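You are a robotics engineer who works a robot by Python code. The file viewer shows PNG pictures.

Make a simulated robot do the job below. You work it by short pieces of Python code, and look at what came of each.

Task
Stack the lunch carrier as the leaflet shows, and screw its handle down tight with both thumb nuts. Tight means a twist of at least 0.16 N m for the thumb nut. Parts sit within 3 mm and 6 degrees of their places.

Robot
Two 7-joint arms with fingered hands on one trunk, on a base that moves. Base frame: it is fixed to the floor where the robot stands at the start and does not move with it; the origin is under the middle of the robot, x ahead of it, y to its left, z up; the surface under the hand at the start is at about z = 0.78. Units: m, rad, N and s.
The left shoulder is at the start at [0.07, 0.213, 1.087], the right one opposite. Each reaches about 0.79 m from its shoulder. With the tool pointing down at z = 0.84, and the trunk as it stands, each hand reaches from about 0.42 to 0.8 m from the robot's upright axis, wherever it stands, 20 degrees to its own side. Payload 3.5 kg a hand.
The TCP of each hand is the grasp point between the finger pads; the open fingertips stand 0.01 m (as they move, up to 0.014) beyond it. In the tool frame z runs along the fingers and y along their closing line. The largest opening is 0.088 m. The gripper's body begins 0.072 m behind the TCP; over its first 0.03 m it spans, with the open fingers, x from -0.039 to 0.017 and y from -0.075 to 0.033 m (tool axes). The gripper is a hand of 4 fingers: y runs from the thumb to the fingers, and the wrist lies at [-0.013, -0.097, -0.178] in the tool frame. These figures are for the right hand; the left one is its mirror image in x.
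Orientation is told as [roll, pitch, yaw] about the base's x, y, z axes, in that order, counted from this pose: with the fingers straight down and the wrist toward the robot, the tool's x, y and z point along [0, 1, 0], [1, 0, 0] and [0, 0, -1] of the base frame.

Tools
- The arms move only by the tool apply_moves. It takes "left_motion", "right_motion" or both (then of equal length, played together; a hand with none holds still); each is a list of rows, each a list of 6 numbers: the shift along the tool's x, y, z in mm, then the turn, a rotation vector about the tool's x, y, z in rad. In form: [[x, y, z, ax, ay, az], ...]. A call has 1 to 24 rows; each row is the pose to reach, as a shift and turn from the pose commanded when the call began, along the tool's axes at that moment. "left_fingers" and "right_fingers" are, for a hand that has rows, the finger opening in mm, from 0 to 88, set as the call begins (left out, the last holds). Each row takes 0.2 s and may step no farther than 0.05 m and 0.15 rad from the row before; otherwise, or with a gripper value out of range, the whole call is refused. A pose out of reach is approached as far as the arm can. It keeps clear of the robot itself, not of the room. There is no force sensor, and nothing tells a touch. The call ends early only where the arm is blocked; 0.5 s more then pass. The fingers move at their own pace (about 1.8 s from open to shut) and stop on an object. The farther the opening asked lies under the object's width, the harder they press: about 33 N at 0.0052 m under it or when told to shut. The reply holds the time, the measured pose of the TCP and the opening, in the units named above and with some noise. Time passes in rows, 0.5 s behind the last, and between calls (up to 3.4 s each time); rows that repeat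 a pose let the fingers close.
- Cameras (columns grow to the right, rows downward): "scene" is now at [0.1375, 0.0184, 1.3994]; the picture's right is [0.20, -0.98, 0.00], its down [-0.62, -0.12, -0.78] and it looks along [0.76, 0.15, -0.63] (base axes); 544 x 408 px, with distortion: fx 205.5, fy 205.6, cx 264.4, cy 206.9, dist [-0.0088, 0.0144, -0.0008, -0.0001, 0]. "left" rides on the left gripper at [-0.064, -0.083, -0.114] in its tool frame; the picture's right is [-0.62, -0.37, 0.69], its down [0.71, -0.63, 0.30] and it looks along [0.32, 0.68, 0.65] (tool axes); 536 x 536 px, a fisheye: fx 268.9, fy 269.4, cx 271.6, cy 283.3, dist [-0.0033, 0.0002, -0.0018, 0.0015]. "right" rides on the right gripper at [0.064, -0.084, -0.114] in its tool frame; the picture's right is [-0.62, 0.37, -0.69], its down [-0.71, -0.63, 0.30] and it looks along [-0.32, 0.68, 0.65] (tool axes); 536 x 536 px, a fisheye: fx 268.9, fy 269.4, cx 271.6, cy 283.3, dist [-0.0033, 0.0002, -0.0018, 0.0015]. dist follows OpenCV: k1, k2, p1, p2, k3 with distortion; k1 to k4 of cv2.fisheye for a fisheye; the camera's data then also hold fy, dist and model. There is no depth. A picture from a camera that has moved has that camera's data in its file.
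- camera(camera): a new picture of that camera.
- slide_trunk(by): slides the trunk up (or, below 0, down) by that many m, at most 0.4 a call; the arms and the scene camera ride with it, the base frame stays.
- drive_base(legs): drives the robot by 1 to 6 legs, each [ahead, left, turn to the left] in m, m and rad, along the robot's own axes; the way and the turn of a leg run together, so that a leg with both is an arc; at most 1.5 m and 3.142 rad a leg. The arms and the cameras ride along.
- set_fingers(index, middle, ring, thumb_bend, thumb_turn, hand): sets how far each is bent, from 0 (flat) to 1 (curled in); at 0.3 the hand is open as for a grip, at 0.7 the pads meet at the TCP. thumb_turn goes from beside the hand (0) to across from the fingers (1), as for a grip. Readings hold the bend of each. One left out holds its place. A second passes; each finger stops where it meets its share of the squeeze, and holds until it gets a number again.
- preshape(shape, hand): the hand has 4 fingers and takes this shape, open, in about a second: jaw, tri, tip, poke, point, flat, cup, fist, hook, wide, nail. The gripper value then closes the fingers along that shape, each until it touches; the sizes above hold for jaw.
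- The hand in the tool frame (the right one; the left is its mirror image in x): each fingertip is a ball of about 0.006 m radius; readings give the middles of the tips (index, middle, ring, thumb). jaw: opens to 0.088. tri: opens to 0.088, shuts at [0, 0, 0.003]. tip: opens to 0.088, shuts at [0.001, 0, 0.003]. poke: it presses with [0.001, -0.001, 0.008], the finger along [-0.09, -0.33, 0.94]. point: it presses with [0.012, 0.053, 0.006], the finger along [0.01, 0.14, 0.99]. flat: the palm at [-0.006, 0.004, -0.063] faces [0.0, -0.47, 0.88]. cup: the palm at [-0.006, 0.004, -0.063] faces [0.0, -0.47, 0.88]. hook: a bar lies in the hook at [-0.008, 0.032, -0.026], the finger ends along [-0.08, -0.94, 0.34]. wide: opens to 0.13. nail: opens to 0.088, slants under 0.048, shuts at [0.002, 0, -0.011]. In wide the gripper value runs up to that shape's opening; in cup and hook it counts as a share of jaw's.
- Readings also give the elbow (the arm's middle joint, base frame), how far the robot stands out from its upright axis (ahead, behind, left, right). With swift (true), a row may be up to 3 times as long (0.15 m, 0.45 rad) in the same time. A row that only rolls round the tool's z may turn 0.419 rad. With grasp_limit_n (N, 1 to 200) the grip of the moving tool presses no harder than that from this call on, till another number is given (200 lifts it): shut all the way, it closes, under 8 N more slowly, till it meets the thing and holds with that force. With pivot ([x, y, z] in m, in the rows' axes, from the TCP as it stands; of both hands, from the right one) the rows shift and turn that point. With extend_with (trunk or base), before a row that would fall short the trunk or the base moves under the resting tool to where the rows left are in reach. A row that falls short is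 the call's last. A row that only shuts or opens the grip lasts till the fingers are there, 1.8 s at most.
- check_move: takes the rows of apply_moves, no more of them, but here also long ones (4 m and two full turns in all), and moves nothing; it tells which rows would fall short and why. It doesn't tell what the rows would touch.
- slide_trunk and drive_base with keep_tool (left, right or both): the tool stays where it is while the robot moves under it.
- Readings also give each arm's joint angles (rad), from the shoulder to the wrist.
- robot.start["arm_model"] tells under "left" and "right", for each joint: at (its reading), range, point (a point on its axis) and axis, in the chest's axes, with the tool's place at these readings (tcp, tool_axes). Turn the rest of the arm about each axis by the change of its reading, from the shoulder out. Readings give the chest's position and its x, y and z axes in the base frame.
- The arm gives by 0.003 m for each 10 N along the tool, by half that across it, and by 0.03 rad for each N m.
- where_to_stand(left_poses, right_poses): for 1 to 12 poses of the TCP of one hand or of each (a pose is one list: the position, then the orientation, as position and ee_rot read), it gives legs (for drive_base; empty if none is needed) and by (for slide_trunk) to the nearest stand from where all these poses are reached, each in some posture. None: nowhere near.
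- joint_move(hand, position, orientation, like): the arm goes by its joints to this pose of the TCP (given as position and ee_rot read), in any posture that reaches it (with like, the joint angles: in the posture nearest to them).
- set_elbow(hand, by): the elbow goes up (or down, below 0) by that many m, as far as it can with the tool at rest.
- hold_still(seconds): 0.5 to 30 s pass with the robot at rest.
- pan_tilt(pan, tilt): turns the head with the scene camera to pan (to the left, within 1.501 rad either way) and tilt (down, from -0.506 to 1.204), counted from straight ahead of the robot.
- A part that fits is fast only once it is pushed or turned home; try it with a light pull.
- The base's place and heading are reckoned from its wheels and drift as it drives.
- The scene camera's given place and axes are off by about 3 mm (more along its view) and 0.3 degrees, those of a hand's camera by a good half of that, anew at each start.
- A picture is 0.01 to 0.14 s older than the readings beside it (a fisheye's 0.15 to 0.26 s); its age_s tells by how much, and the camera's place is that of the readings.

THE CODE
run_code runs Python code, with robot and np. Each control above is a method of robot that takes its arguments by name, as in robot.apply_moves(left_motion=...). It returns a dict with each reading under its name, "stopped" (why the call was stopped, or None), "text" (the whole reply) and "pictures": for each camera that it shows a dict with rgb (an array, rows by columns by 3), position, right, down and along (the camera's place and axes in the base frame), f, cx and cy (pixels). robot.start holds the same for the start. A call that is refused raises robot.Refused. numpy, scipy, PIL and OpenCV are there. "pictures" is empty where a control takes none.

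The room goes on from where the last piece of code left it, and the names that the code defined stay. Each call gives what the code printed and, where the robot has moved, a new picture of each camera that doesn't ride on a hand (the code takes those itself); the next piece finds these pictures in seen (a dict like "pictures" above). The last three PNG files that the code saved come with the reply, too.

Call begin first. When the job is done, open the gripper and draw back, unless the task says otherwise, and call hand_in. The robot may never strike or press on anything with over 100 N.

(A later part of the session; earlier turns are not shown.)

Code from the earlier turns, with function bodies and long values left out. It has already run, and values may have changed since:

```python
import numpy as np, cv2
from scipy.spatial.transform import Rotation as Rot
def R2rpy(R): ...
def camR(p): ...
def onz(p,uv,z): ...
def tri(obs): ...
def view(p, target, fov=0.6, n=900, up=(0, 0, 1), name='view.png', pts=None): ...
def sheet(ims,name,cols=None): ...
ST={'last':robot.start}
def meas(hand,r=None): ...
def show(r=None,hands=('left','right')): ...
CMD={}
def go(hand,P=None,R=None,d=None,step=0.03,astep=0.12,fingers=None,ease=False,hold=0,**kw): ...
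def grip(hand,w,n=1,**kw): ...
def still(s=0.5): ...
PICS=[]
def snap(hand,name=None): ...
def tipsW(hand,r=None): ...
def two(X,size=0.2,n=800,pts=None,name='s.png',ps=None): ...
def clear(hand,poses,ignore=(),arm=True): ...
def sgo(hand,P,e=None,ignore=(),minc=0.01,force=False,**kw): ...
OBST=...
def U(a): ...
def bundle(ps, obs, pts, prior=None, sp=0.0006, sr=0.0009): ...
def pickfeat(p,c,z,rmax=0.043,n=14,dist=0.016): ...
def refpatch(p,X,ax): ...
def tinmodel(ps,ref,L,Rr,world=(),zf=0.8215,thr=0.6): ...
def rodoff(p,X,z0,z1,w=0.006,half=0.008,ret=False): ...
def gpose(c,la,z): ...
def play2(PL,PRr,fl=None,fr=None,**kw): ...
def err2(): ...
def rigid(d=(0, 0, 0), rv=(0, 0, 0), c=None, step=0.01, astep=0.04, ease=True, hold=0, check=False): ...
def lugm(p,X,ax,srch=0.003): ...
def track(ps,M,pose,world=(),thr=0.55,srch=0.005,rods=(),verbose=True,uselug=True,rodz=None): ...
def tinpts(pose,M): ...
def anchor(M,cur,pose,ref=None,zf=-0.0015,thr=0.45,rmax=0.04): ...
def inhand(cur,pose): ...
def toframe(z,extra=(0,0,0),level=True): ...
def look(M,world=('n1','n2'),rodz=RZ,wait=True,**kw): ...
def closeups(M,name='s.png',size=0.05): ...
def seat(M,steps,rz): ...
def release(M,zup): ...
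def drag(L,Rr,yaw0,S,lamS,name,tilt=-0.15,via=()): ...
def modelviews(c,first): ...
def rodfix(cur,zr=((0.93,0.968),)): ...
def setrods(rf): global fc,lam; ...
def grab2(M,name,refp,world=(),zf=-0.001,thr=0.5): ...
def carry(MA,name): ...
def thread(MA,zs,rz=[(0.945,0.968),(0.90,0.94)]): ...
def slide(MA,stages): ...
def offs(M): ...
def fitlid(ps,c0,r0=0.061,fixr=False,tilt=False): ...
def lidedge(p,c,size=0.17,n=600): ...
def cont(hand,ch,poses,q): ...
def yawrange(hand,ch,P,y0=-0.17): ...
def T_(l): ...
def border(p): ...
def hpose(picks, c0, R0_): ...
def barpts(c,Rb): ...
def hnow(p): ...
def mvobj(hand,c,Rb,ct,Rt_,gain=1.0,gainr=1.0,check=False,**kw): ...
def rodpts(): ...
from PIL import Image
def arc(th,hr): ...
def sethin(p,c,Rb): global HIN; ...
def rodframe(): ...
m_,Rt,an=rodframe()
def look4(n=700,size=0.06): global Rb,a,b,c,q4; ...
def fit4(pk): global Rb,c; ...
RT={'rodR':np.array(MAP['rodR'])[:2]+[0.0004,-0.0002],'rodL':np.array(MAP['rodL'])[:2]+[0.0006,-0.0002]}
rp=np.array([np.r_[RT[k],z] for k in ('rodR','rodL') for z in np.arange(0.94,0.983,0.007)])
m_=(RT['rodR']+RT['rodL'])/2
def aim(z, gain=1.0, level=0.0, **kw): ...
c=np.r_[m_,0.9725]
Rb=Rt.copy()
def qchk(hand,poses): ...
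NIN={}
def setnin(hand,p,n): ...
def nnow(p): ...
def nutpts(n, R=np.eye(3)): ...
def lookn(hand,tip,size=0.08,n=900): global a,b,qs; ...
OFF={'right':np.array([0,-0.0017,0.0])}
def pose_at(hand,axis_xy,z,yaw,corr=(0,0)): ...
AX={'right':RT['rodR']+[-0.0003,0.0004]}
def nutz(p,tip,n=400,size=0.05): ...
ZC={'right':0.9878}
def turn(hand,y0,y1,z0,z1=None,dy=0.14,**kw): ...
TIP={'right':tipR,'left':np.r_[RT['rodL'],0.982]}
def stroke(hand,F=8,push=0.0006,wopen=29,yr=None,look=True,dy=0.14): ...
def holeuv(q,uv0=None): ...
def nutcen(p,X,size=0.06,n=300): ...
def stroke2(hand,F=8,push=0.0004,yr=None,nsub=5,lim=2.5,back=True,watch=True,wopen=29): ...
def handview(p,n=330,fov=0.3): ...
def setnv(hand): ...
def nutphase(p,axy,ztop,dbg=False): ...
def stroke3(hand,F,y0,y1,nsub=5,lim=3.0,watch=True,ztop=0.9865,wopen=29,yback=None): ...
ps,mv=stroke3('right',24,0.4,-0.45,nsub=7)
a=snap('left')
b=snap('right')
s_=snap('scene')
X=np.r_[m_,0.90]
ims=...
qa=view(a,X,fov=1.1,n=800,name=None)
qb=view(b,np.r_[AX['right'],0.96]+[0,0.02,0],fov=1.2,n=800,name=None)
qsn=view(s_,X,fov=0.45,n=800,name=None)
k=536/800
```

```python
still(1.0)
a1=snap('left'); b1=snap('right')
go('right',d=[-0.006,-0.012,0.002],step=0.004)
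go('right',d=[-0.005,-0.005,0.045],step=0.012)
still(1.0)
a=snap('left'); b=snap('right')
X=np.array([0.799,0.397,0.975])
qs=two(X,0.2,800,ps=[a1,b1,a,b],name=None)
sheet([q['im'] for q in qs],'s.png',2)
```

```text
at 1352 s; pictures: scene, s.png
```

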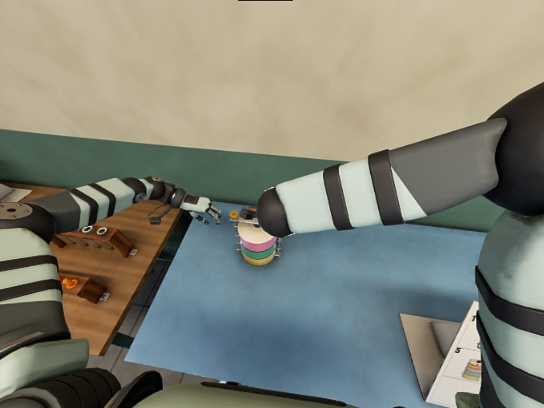

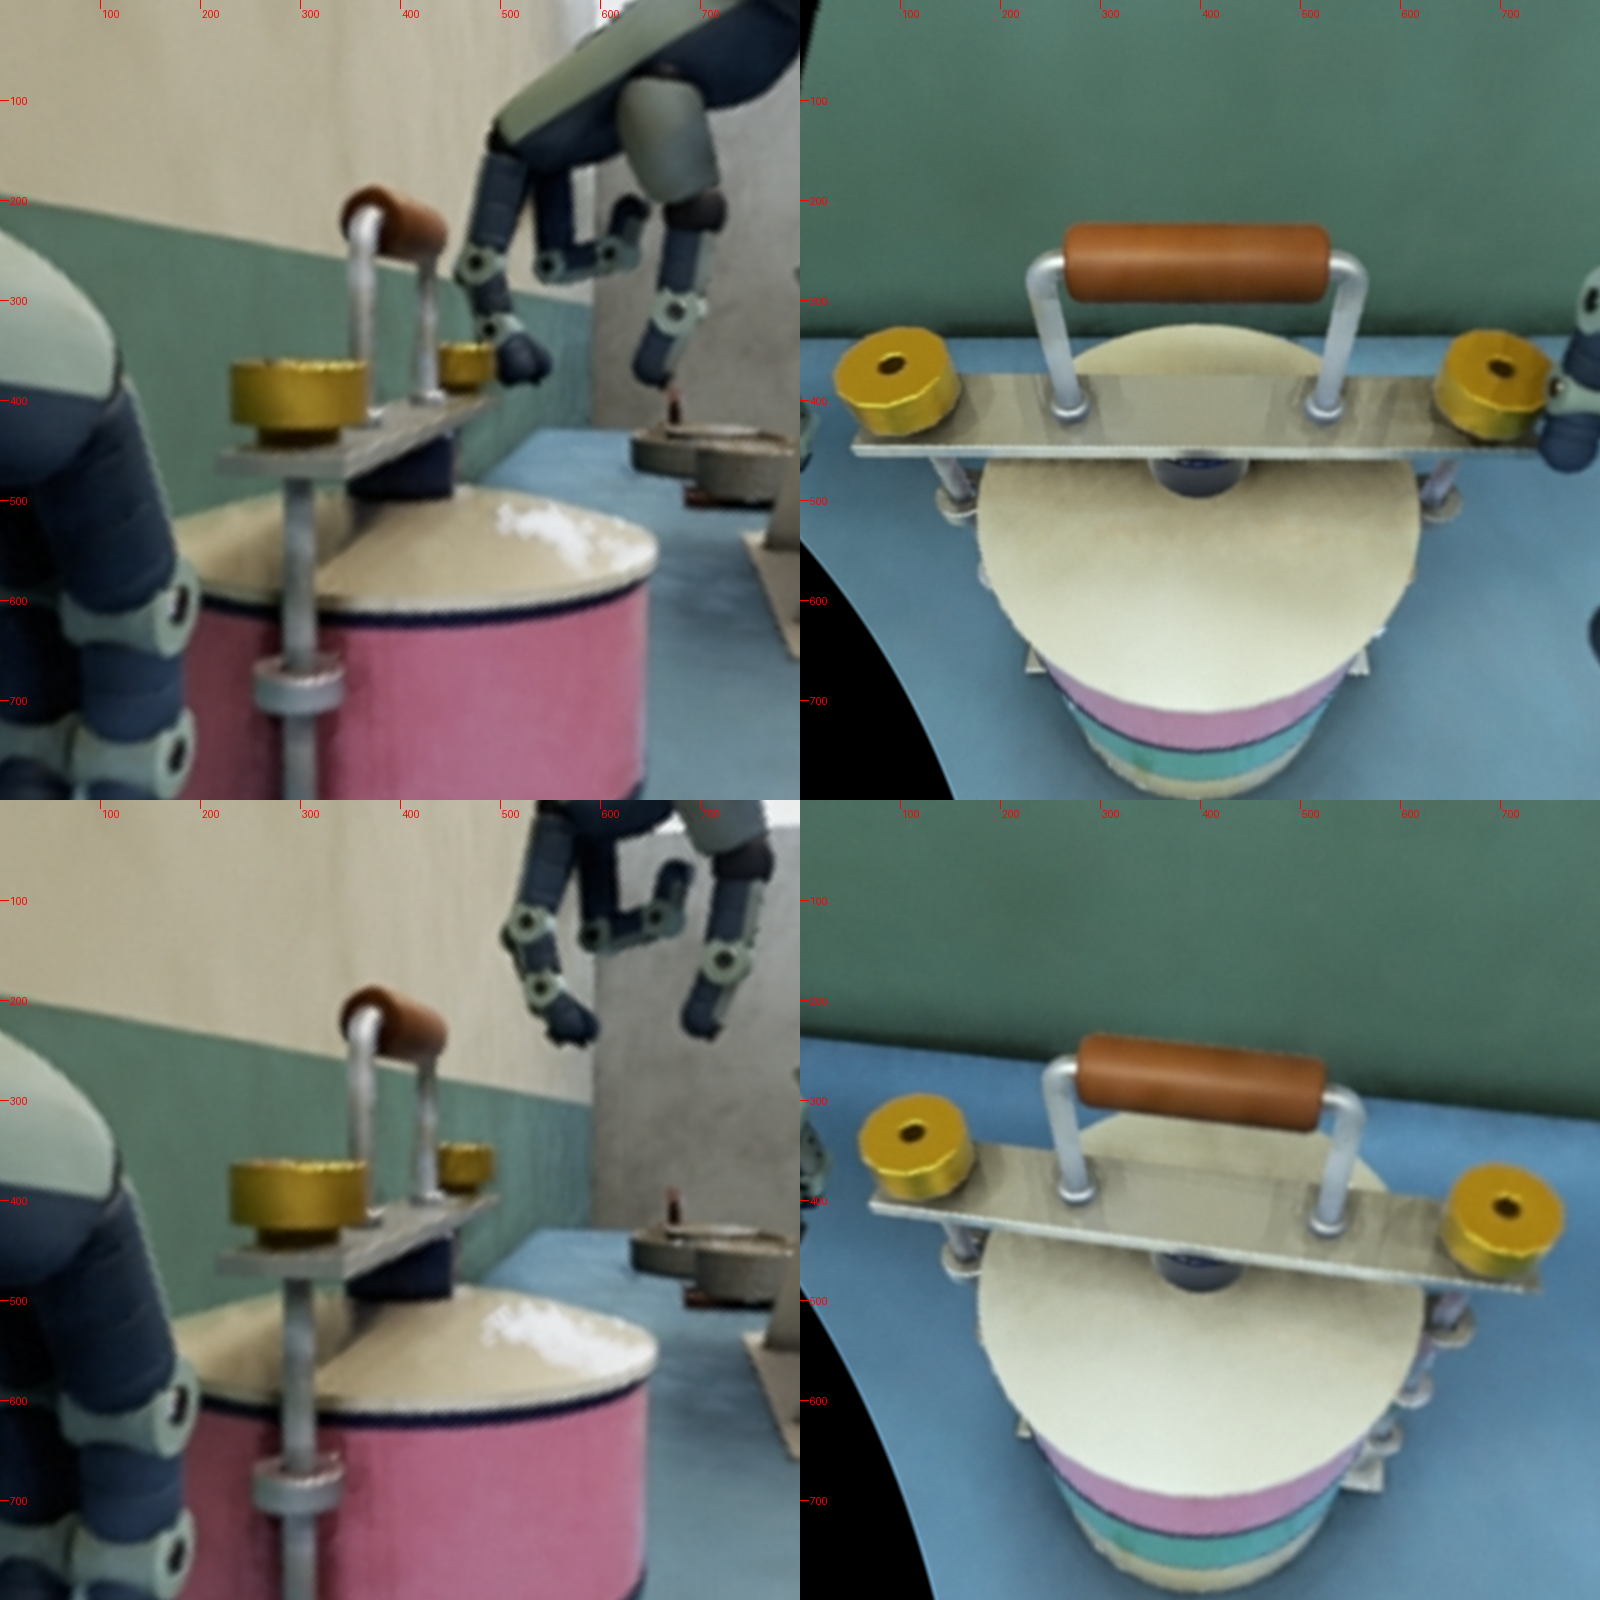

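```python
nl=tri([(qs[2],(299,364)),(qs[3],(112,331))]); nr=tri([(qs[2],(468,347)),(qs[3],(707,406))]); print(nl,nr)
pl=np.ravel(onz(qs[3],(112,331),0.987)); pr=np.ravel(onz(qs[3],(707,406),0.987)); print(pl,pr,np.linalg.norm(pl-pr))
def setcarrier(L_,R_):
    global m_,Rt,an,c,Rb,rp
    L_=np.array(L_)[:2]; R_=np.array(R_)[:2]; m_=(L_+R_)/2; d=L_-R_; an=np.arctan2(d[1],d[0]); u=d/np.linalg.norm(d)
    L_=m_+0.072*u; R_=m_-0.072*u; RT['rodL']=L_; RT['rodR']=R_; AX['left']=L_.copy(); AX['right']=R_.copy()
    TIP['left']=np.r_[L_,0.982]; TIP['right']=np.r_[R_,0.982]
    Rt=Rot.from_euler('z',an).as_matrix(); c=np.r_[m_,0.9715]; Rb=Rt.copy()
    rp=np.array([np.r_[RT[k],z] for k in ('rodR','rodL') for z in np.arange(0.79,0.983,0.016)])
    OBST['rodR']=('seg',np.r_[R_,0.78],np.r_[R_,0.979],0.003); OBST['rodL']=('seg',np.r_[L_,0.78],np.r_[L_,0.979],0.003)
    OBST['stack']=('cyl',np.r_[m_,0],0.063,0.95); OBST['knob']=('cyl',np.r_[m_,0],0.013,0.967)
    OBST['handle']=('seg',c+Rb@np.array([-0.032,0,0.046]),c+Rb@np.array([0.032,0,0.046]),0.0075)
    OBST['postR']=('seg',c+Rb@np.array([-0.032,0,0.0]),c+Rb@np.array([-0.032,0,0.046]),0.003)
    OBST['postL']=('seg',c+Rb@np.array([0.032,0,0.0]),c+Rb@np.array([0.032,0,0.046]),0.003)
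    OBST['bar']=('seg',c+Rb@np.array([-0.072,0,-0.008]),c+Rb@np.array([0.072,0,-0.008]),0.012)
    OBST['nutR']=('seg',np.r_[R_,0.974],np.r_[R_,0.975],0.013); OBST['nutL']=('seg',np.r_[L_,0.974],np.r_[L_,0.975],0.013)
    print('centre',m_,'dir',np.degrees(an))
setcarrier((nl[0]+pl)/2,(nr[0]+pr)/2)
OFF['right']=np.array([0,-0.0003,0]); OFF['left']=np.array([0,-0.0003,0])
P_,R_=pose_at('right',AX['right'],1.035,0.55)
sgo('right',CMD['right'][0]+[0,0,0.01],(0,0,0.4),minc=0.005)
sgo('right',P_,(0,0,0.55),minc=0.004,ease=True)
sgo('left',np.array([0.81,0.56,1.03]),(0,-0.1,-0.9),minc=0.012)
P_,R_=pose_at('left',AX['left'],1.035,-0.5)
sgo('left',P_,(0,0,-0.5),minc=0.004,ease=True)
still(0.5)
a=snap('left'); b=snap('right')
for h,p in (('left',a),('right',b)):
    ph=nutphase(p,AX[h],0.987); print(h,ph[:3],((ph[3]-AX[h])*1000).round(1))
ims=[view(p,np.r_[AX[h],0.987],fov=0.5,n=800,name=None,pts=nutpts(np.r_[AX[h],0.987]))['im'] for h,p in (('left',a),('right',b))]
sheet(ims,'s.png',2)
for y_ in (0.1,-0.1,-0.3,-0.5,-0.7):
    pz=pose_at('left',AX['left'],1.035,y_); pz2=pose_at('left',AX['left'],0.984,y_); print('L',y_,clear('left',[pz],ignore=('rodL','bar','nutL')).get('other'),clear('left',[pz2],ignore=('rodL','bar','nutL')),qchk('left',[pz]))
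for y_ in (0.7,0.5,0.3,0.1,-0.1):
    pz=pose_at('right',AX['right'],1.035,y_); pz2=pose_at('right',AX['right'],0.984,y_); print('R',y_,clear('right',[pz],ignore=('rodR','bar','nutR')).get('other'),clear('right',[pz2],ignore=('rodR','bar','nutR')),qchk('right',[pz]))
```

```text
(array([0.7955, 0.4689, 0.987 ]), [[-0.4, -0.3], [0.1, 0.4]]) (array([0.8017, 0.3258, 0.9875]), [[-5.5, -3.7], [0.2, 9.0]])
[0.7956 0.469  0.987 ] [0.8047 0.3257 0.987 ] 0.1435839709330407
centre [0.7994 0.3973] dir 93.0486243213867
left (17.1, 0.13, 108) [0.9 0.2]
right (15.3, 0.14, 123) [ 0.5 -1.9]
L 0.1 0.013 {'stack': 0.023, 'handle': 0.023, 'postL': 0.027, 'other': 0.031} True
L -0.1 0.028 {'stack': 0.022, 'postL': 0.023, 'handle': 0.025, 'other': 0.043} True
L -0.3 0.049 {'handle': 0.019, 'postL': 0.019, 'stack': 0.022, 'knob': 0.04} True
L -0.5 0.071 {'handle': 0.013, 'postL': 0.015, 'stack': 0.022, 'knob': 0.037} True
L -0.7 None {'handle': 0.007, 'postL': 0.01, 'stack': 0.021, 'knob': 0.034} True
R 0.7 None {'handle': 0.01, 'postR': 0.012, 'stack': 0.021, 'knob': 0.034} True
R 0.5 0.064 {'handle': 0.017, 'postR': 0.017, 'stack': 0.021, 'knob': 0.038} True
R 0.3 0.042 {'stack': 0.021, 'postR': 0.021, 'handle': 0.023, 'knob': 0.042} True
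R 0.1 0.024 {'stack': 0.021, 'handle': 0.025, 'postR': 0.026, 'other': 0.041} True
R -0.1 0.014 {'handle': 0.021, 'stack': 0.022, 'postR': 0.025, 'other': 0.032} True
at 1361 s; pictures: scene, s.png
```

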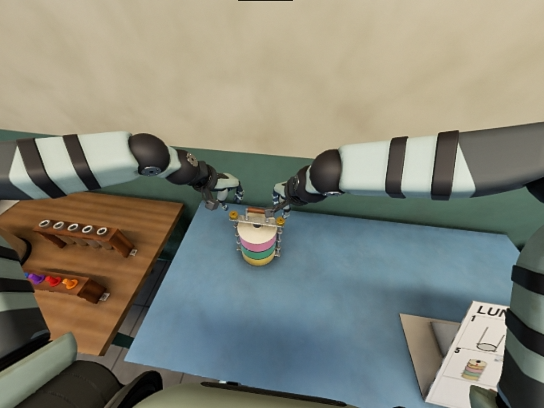

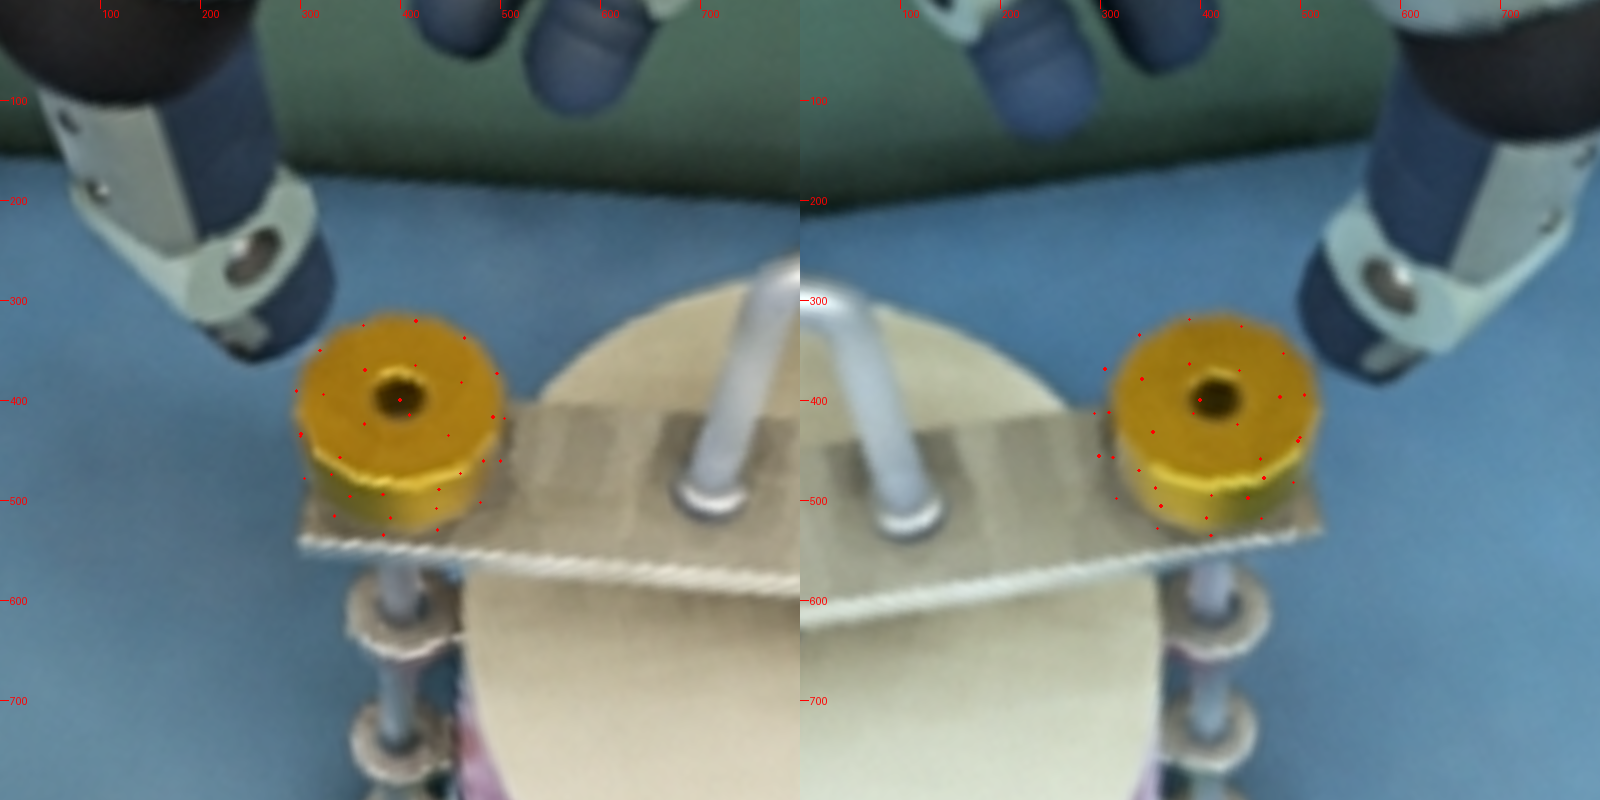

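```python
AX['left']=AX['left']+[0.0009,0.0002]; AX['right']=AX['right']+[0.0005,-0.0019]
ZC['left']=0.9842; ZC['right']=0.9842
go('right',*pose_at('right',AX['right'],ZC['right'],0.62),step=0.012)
go('left',*pose_at('left',AX['left'],ZC['left'],-0.1),step=0.012,astep=0.08)
# nominal nut top in the left camera, from all left pictures' reported tool poses
Ls=[p for p in PICS if p['hand']=='left'][-40:]
NIN['left']=np.mean([camR(p)@(p['tcp'][0]+p['tcp'][1]@np.array([0,-0.0017,-0.0027])-p['position']) for p in Ls],0)
Rs=[p for p in PICS if p['hand']=='right'][-40:]
print(NIN['right'],np.mean([camR(p)@(p['tcp'][0]+p['tcp'][1]@np.array([0,-0.0017,-0.0027])-p['position']) for p in Rs],0))
def centre(hand,n=3,tol=0.0008):
    for it in range(n):
        OFF[hand]=np.array([0,-0.0015,0]); y=R2rpy(CMD[hand][1])[2]
        go(hand,*pose_at(hand,AX[hand],ZC[hand],y),step=0.002,hold=1)
        p=snap(hand); n_=nnow(p); ph=nutphase(p,AX[hand],0.987); d=ph[3]-n_[:2]
        print(hand,'off',(d*1000).round(1),'dz',round((n_[2]-0.987)*1000,1),ph[:3])
        if np.linalg.norm(d)<tol or np.linalg.norm(d)>0.006 or it==n-1: break
        AX[hand]=AX[hand]+0.7*d
    return p
b=centre('right'); a=centre('left')
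ims=[view(p,nnow(p),fov=0.5,n=700,name=None,pts=nutpts(nnow(p)))['im'] for p in (a,b)]
sheet(ims,'s.png',2)
```

```text
[-0.0069  0.0292  0.148 ] [-0.0066  0.0288  0.1482]
right off [2.7 2.8] dz -1.2 (15.5, 0.14, 130)
right off [-0.   1.1] dz -2.1 (14.1, 0.13, 130)
right off [2. 0.] dz 0.3 (15.6, 0.14, 126)
left off [-0.1 -0.8] dz 0.4 (16.7, 0.13, 135)
left off [-1.4 -0.8] dz -1.3 (17.3, 0.13, 134)
left off [-0.   0.8] dz 0.0 (17.0, 0.13, 127)
at 1367 s; pictures: scene, s.png
```

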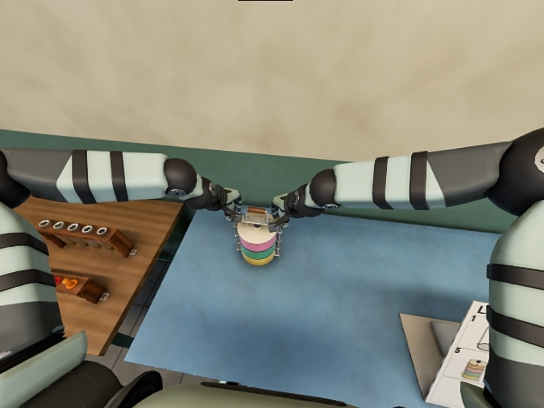

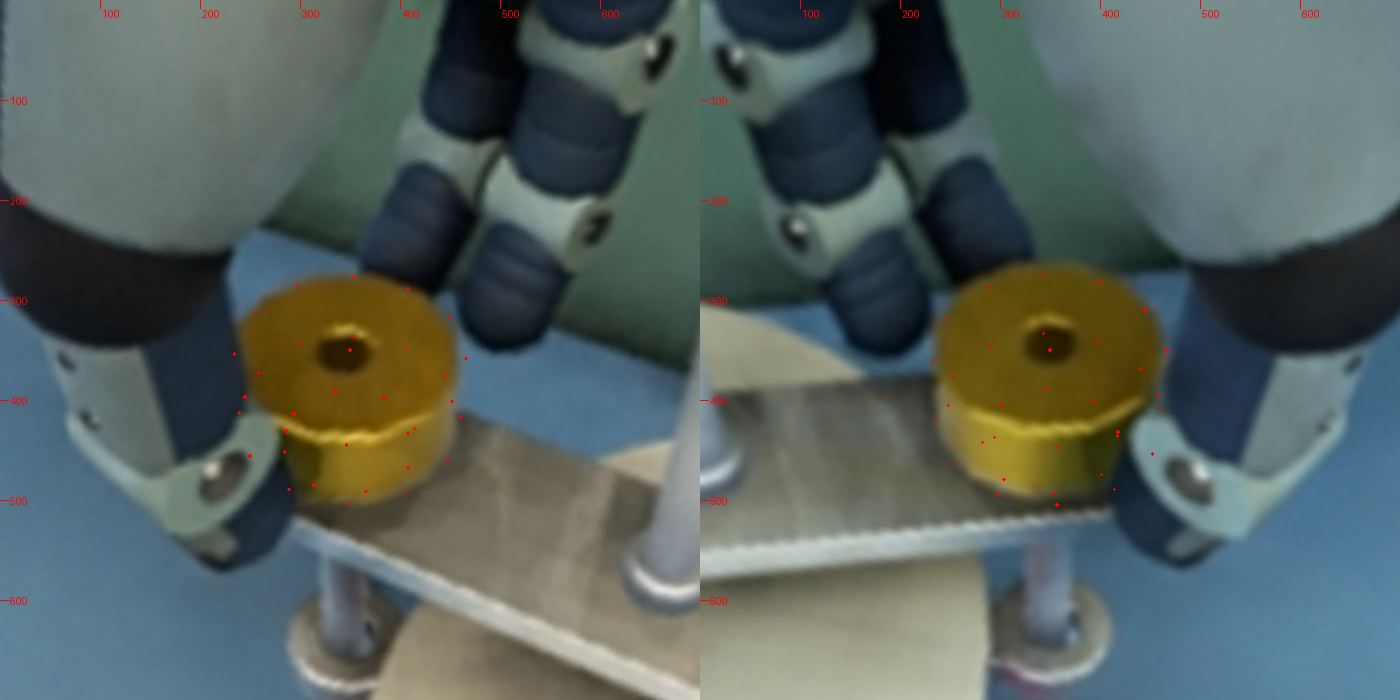

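```python
def stroke4(hand,F,y0,y1,nsub=4,ztop=0.987,wopen=29,maxslip=22):
    z=ZC[hand]; OFF[hand]=np.array([0,-0.0015,0])
    yc=R2rpy(CMD[hand][1])[2]
    if abs(yc-y0)>0.01:
        OFF[hand]=np.array([0,-0.0003,0]); turn(hand,yc,y0,z,dy=0.14); OFF[hand]=np.array([0,-0.0015,0])
        go(hand,*pose_at(hand,AX[hand],z,y0))
    p=snap(hand); ph=nutphase(p,AX[hand],ztop); print(hand,'F',F,'before: phase',ph[:2],'off',((ph[3]-nnow(p)[:2])*1000).round(1)); cum=0; pp=ph[0]
    grip(hand,0,4,grasp_limit_n=F)
    ys_=np.linspace(y0,y1,nsub+1); ps=[]; bad=False; yes=[]; o0=None
    for i in range(nsub+1):
        if i: turn(hand,ys_[i-1],ys_[i],z,dy=0.07)
        p=snap(hand); ps.append(p); yl=ys_[i]; e=R2rpy(meas(hand)[1]); ph=nutphase(p,AX[hand],ztop)
        cum+=(ph[0]-pp+19)%30-19; pp=ph[0]
        off=(p['tcp'][1].T@np.r_[ph[3]-nnow(p)[:2],0])[:2]*1000
        if o0 is None: o0=off
        tp=np.array(ST['last'][hand+'_fingertips'])
        if i: yes.append(e[2]-yl)
        print('  hand',round(np.degrees(yl-y0),1),'nut',round(cum,1),'amp',ph[1],'lag',round(e[2]-yl,3),'off',off.round(1),'tips x',(tp[[0,1,3],0]*1000).round(1),'w',ST['last'][hand+'_width'],'err',((meas(hand)[0]-CMD[hand][0])*1000).round(1))
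        if abs(off[0])>3.5 or ph[1]<0.05: bad=True; break
        if cum-np.degrees(yl-y0)>maxslip: break
    grip(hand,wopen,3)
    p=snap(hand); ph=nutphase(p,AX[hand],ztop); cum+=(ph[0]-pp+15)%30-15
    print('  released: nut',round(cum,1),'phase',ph[0],'lag now',round(R2rpy(meas(hand)[1])[2]-yl,3),'lags',np.round(yes,3),'BAD' if bad else '')
    return ps,bad,cum
grip('right',0,4,grasp_limit_n=8)
print(ST['last']['right_width'],ST['last']['right_fingertips'])
ps,bad,cum=stroke4('left',8,-0.1,-0.62)
sheet([handview(p) for p in ps]+[handview(snap('right'))],'s.png',3)
```

```text
0.0181 [[0.0082, 0.0129, 0.0041], [-0.0067, 0.0149, 0.0037], [-0.0216, -0.006, -0.0522], [0.0002, -0.0181, 0.002]]
left F 8 before: phase (16.9, 0.15) off [-0.3  0.6]
  hand 0.0 nut 0.0 amp 0.12 lag 0.001 off [ 0.6 -0.7] tips x [-6.8  6.2  1. ] w 0.0179 err [ 1.2 -0.6  0.2]
  hand -7.4 nut 0.0 amp 0.12 lag 0.003 off [ 0.7 -0.6] tips x [-7.   7.4 -1.1] w 0.0191 err [ 1.3 -0.6 -0.5]
  hand -14.9 nut 0.0 amp 0.14 lag 0.007 off [-0.  -0.8] tips x [-6.6  8.  -3.3] w 0.0189 err [ 1.4 -0.1 -0.3]
  hand -22.3 nut -3.7 amp 0.16 lag 0.002 off [1.5 0.2] tips x [-7.1  8.4 -2.4] w 0.0184 err [ 0.9 -1.1  0.5]
  hand -29.8 nut -5.4 amp 0.12 lag 0.009 off [ 2.9 -1.7] tips x [-7.1  8.4 -2.4] w 0.0186 err [ 1.6 -2.5 -0.1]
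  released: nut -3.0 phase 13.9 lag now 0.006 lags [0.003 0.007 0.002 0.009]
at 1375 s; pictures: scene, s.png
```

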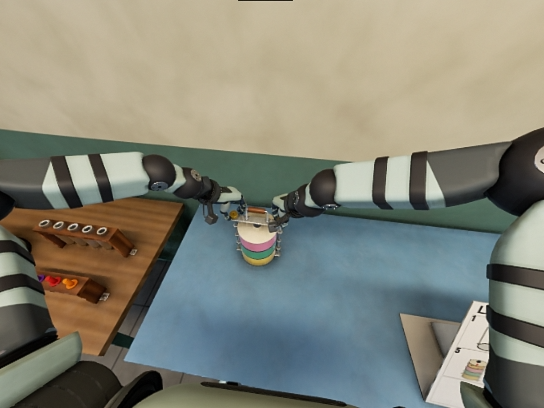

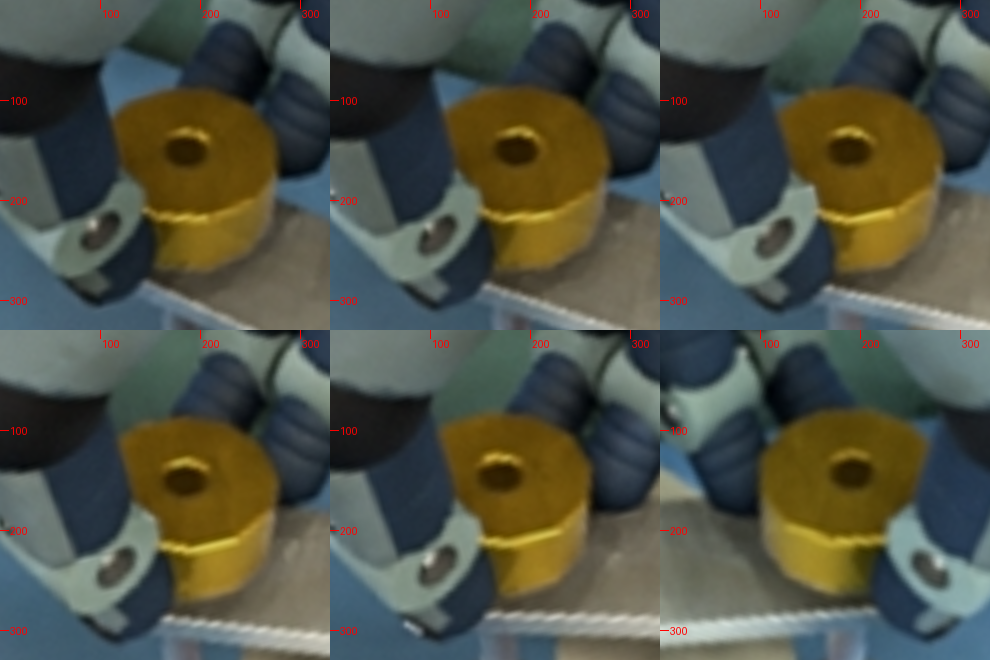

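```python
grip('right',0,2,grasp_limit_n=10)
ims=[]
for F in (14,20):
    ps,bad,cum=stroke4('left',F,-0.1,-0.6,nsub=4)
    ims+=[handview(p) for p in ps]+[Image.new('RGB',(330,330))]*(5-len(ps))
    pb=snap('right'); ims.append(handview(pb)); print('right nut',nutphase(pb,AX['right'],0.987)[:3],ST['last']['right_width'],((meas('right')[0]-CMD['right'][0])*1000).round(1))
    if bad: break
sheet(ims,'s.png',6)
```

```text
left F 14 before: phase (12.7, 0.13) off [0.9 2.4]
  hand 0.0 nut 0.8 amp 0.15 lag 0.006 off [2.9 0.7] tips x [-8.1  7.2 -1.3] w 0.0182 err [ 0.5 -1.6 -2. ]
  hand -7.2 nut 0.5 amp 0.14 lag 0.006 off [ 2.2 -0. ] tips x [-6.8  7.2 -1.7] w 0.0181 err [ 0.7 -1.4 -2. ]
  hand -14.3 nut 0.1 amp 0.16 lag 0.008 off [ 1.4 -0.2] tips x [-8.3  7.2 -2.8] w 0.016 err [1.2 0.1 0.1]
  hand -21.5 nut -2.0 amp 0.15 lag 0.008 off [1.5 0.3] tips x [-8.3  7.  -3.1] w 0.0171 err [ 1.6  0.3 -0.3]
  hand -28.6 nut -6.8 amp 0.12 lag 0.009 off [ 2. -1.] tips x [-7.7  7.7 -1.5] w 0.0171 err [ 0.4 -2.3 -0.7]
  released: nut -5.8 phase 6.9 lag now 0.008 lags [0.006 0.008 0.008 0.009] 
right nut (14.6, 0.16, 114) 0.0169 [-1.1 -0.3 -0.3]
left F 20 before: phase (6.5, 0.11) off [1.6 2.9]
  hand 0.0 nut 1.3 amp 0.11 lag 0.002 off [3.6 1.3] tips x [-8.1  7.3 -0.9] w 0.0174 err [ 2.2 -0.6 -0.9]
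  released: nut -0.2 phase 6.3 lag now 0.003 lags [] BAD
right nut (14.8, 0.14, 114) 0.0172 [-1.  -0.5 -0.4]
at 1390 s; pictures: scene, s.png
```

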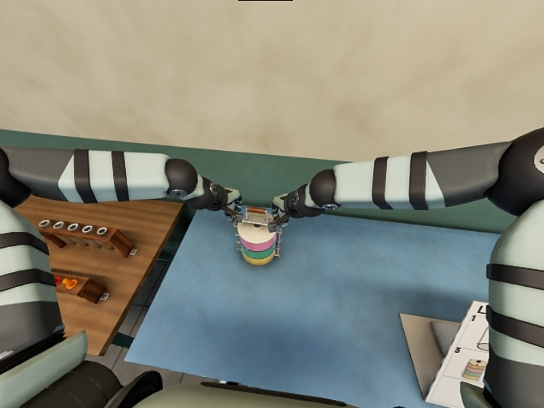

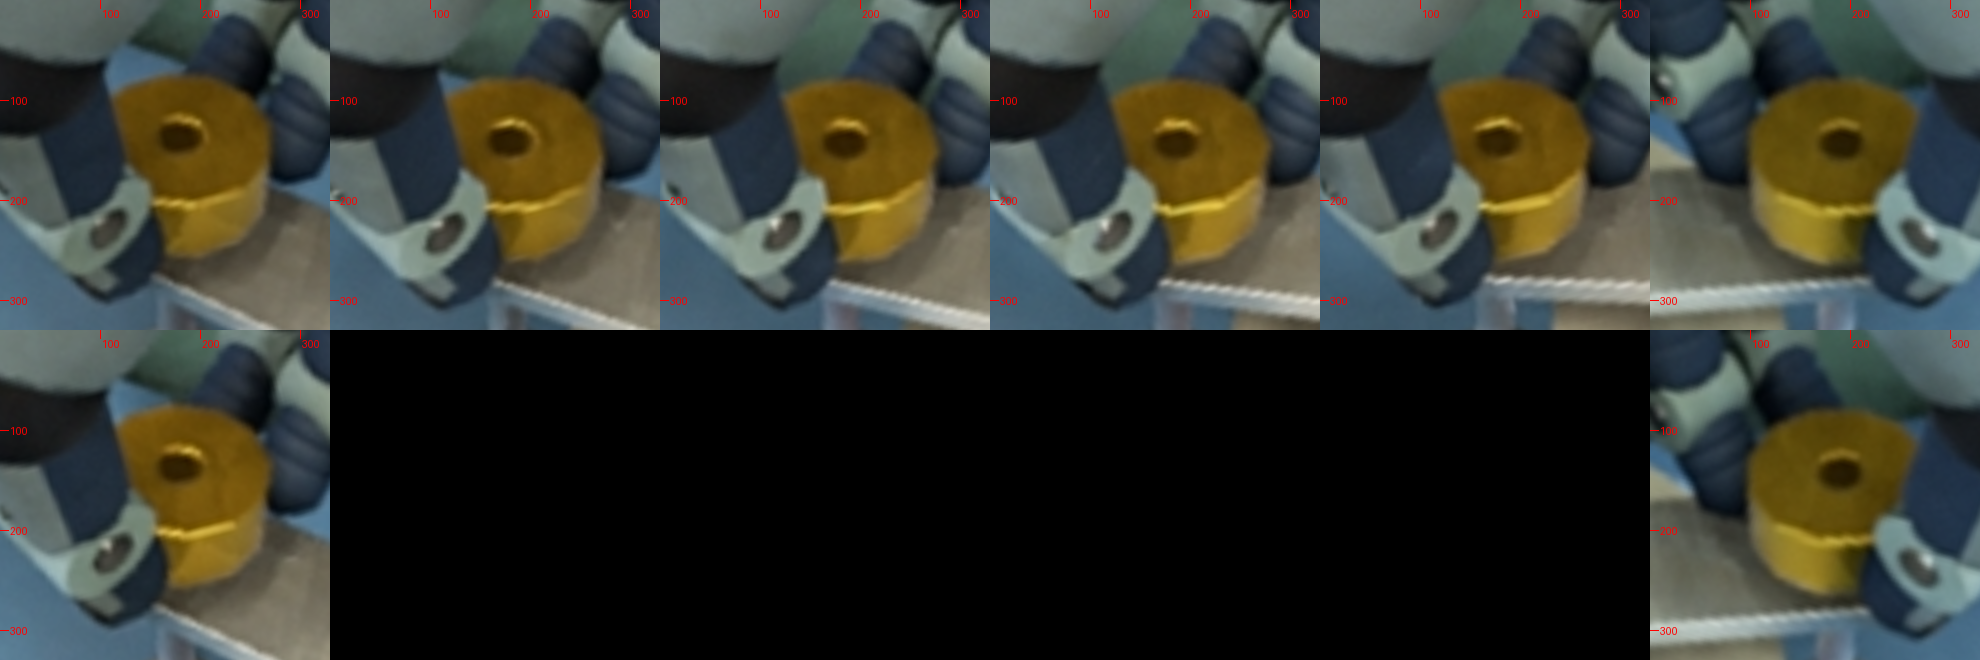

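```python
print(clear('left',[pose_at('left',AX['left'],ZC['left'],0.05)],ignore=('rodL','bar','nutL')))
def centre(hand,n=4,tol=0.001,bias=-0.0005):
    for it in range(n):
        OFF[hand]=np.array([0,-0.0015,0]); y=R2rpy(CMD[hand][1])[2]
        if it: go(hand,*pose_at(hand,AX[hand],ZC[hand],y),step=0.002,hold=1)
        p=snap(hand); n_=nnow(p); ph=nutphase(p,AX[hand],0.987); d=ph[3]-n_[:2]-bias*CMD[hand][1][:2,0]
        print(hand,'off',(d*1000).round(1),'dz',round((n_[2]-0.987)*1000,1),ph[:3])
        if np.linalg.norm(d)<tol or np.linalg.norm(d)>0.007 or it==n-1: break
        AX[hand]=AX[hand]+0.65*d
    return p
def goyaw(hand,y):
    OFF[hand]=np.array([0,-0.0008,0]); yc=R2rpy(CMD[hand][1])[2]
    turn(hand,yc,y,ZC[hand],dy=0.14); OFF[hand]=np.array([0,-0.0015,0]); go(hand,*pose_at(hand,AX[hand],ZC[hand],y))
AX['left']=AX['left']+[0.0005,0.0015]; ZC['left']=0.9848
goyaw('left',0.03); centre('left')
ps,bad,cum=stroke4('left',20,0.03,-0.65,nsub=6,maxslip=30)
ims=[handview(p) for p in ps]; pb=snap('right'); ims.append(handview(pb)); print('right nut',nutphase(pb,AX['right'],0.987)[:3],ST['last']['right_width'],((meas('right')[0]-CMD['right'][0])*1000).round(1))
sheet(ims,'s.png',4)
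```

```text
{'stack': 0.022, 'other': 0.022, 'handle': 0.023, 'postL': 0.026}
left off [0.8 1.2] dz 0.8 (6.9, 0.13, 132)
left off [-0.7  0.6] dz -0.6 (7.3, 0.12, 128)
left F 20 before: phase (7.5, 0.14) off [-0.6  0.1]
  hand 0.0 nut -0.6 amp 0.14 lag 0.001 off [-0.1  0.2] tips x [-7.   6.9  0.2] w 0.0162 err [ 0.5 -0.9 -0.9]
  hand -6.5 nut -0.1 amp 0.17 lag 0.006 off [-0.3  0.1] tips x [-7.   8.1 -2.2] w 0.0163 err [ 0.6 -0.5 -0.8]
  hand -13.0 nut -1.2 amp 0.15 lag 0.012 off [-0.9  0. ] tips x [-7.4  7.7 -3.3] w 0.0158 err [ 0.6 -0.  -0.7]
  hand -19.5 nut -1.2 amp 0.17 lag 0.015 off [-1.3  0.8] tips x [-7.4  7.4  0.3] w 0.0158 err [ 1.7 -0.3 -1.4]
  hand -26.0 nut 3.9 amp 0.23 lag 0.015 off [ -5.3 -10.3] tips x [-7.7  7.1  9.1] w 0.0149 err [ 1.5  0.2 -1.9]
  released: nut -7.5 phase 0.0 lag now -0.001 lags [0.006 0.012 0.015 0.015] BAD
right nut (25.5, 0.11, 112) 0.0172 [-0.8  0.5 -0.3]
at 1400 s; pictures: scene, s.png
```

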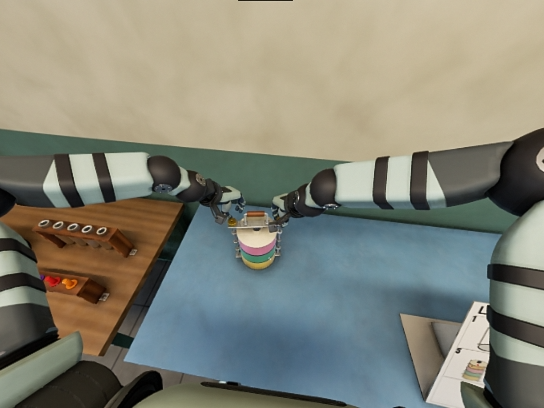

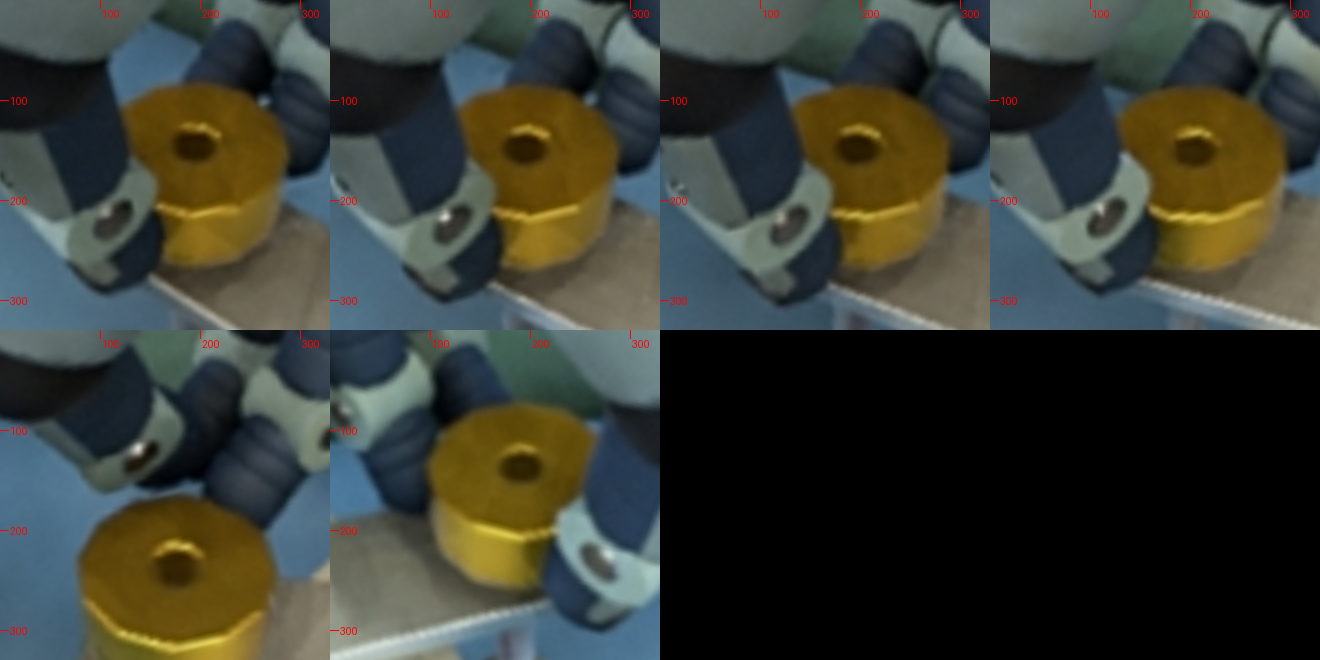

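```python
still(1.0)
a=snap('left'); b=snap('right'); s_=snap('scene')
X=np.r_[m_,0.96]+[-0.012,0,0]
ims=[view(a,X+[0,0.03,0],fov=1.25,n=800,name=None,pts=rp),view(b,X,fov=1.1,n=800,name=None,pts=rp),view(s_,X-[0,0,0.06],fov=0.45,n=800,name=None,pts=rp)]
qq=ims
sheet([q['im'] for q in ims]+[Image.fromarray(a['rgb']).resize((800,800))],'s.png',2)
print(tipsW('left').round(4),((meas('left')[0]-CMD['left'][0])*1000).round(1),((meas('right')[0]-CMD['right'][0])*1000).round(1),ST['last']['right_fingertips'])
```

```text
[[0.8148 0.4539 0.982 ]
 [0.8207 0.4673 0.9812]
 [0.8026 0.4906 1.0299]
 [0.7793 0.4776 0.9814]] [ 2.  -0.9 -0.5] [-1.2  2.1 -0.5] [[0.0069, 0.0126, 0.0043], [-0.0074, 0.0156, 0.0032], [-0.0218, -0.0042, -0.0564], [0.004, -0.0161, 0.0035]]
at 1401 s; pictures: scene, s.png
```

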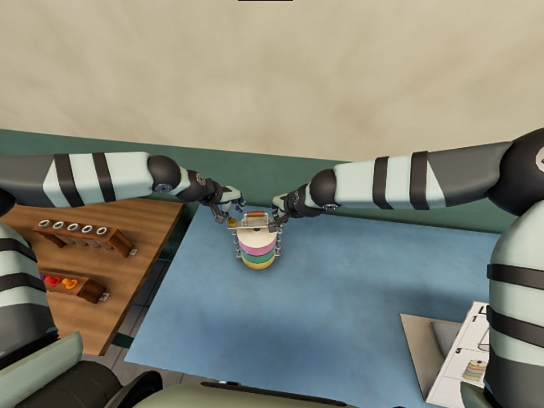

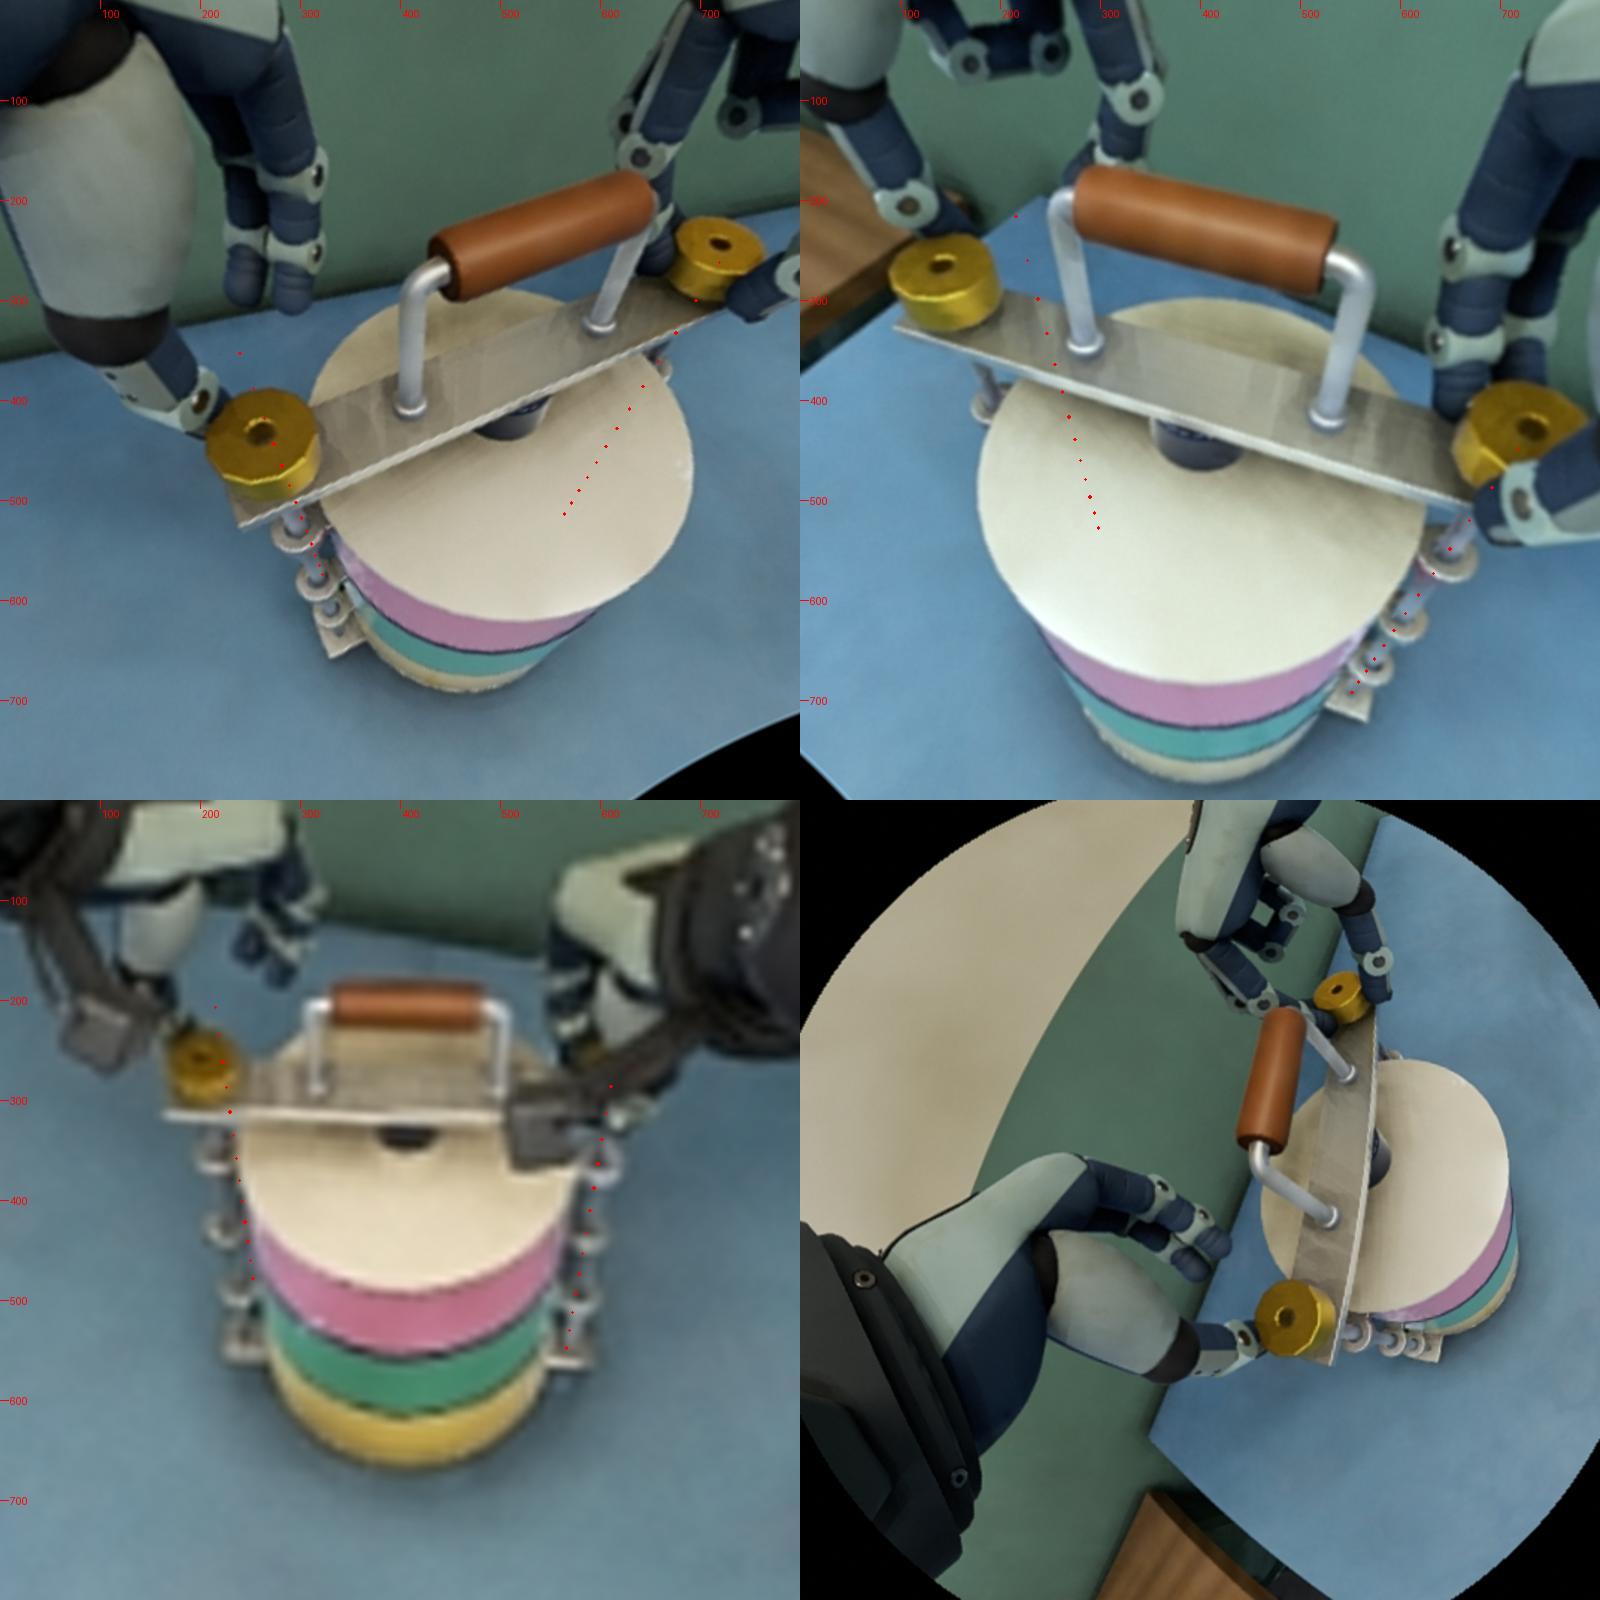

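```python
go('left',d=[0.004,0.004,0.001],step=0.003)
grip('right',29,3)
still(0.5)
go('left',d=[0.002,0.003,0.05],step=0.012)
go('right',d=[0,-0.001,0.05],step=0.012)
still(0.5)
a=snap('left'); b=snap('right')
L0=np.ravel(onz(qq[0],(261,430),0.987))[:2]; print(L0)
res={}
for h,g in (('left',L0),('right',AX['right'])):
    for p in (a,b):
        ph=nutphase(p,g,0.987); print(h,p['hand'],ph); 
        if p['hand']==h: res[h]=ph
setcarrier(res['left'][3],res['right'][3])
print('relative phases',(res['left'][0]-np.degrees(an))%30,(res['right'][0]-np.degrees(an))%30,'earlier: L',(7.0-93.0)%30,'R',(15.0-93.0)%30)
qs=two(np.r_[m_,0.97],0.22,900,pts=np.vstack([nutpts(np.r_[AX['left'],0.987]),nutpts(np.r_[AX['right'],0.987]),rp]))
```

```text
[0.7672 0.4643]
left left (17.0, 0.11, 85, array([0.7665, 0.4644]))
left right (16.8, 0.11, 140, array([0.7649, 0.464 ]))
right left (29.1, 0.09, 116, array([0.8073, 0.3253]))
right right (28.6, 0.11, 120, array([0.8054, 0.3249]))
centre [0.7859 0.3947] dir 105.55263518982045
relative phases 1.4473648101795504 13.047364810179545 earlier: L 4.0 R 12.0
at 1407 s; pictures: scene, s.png
```

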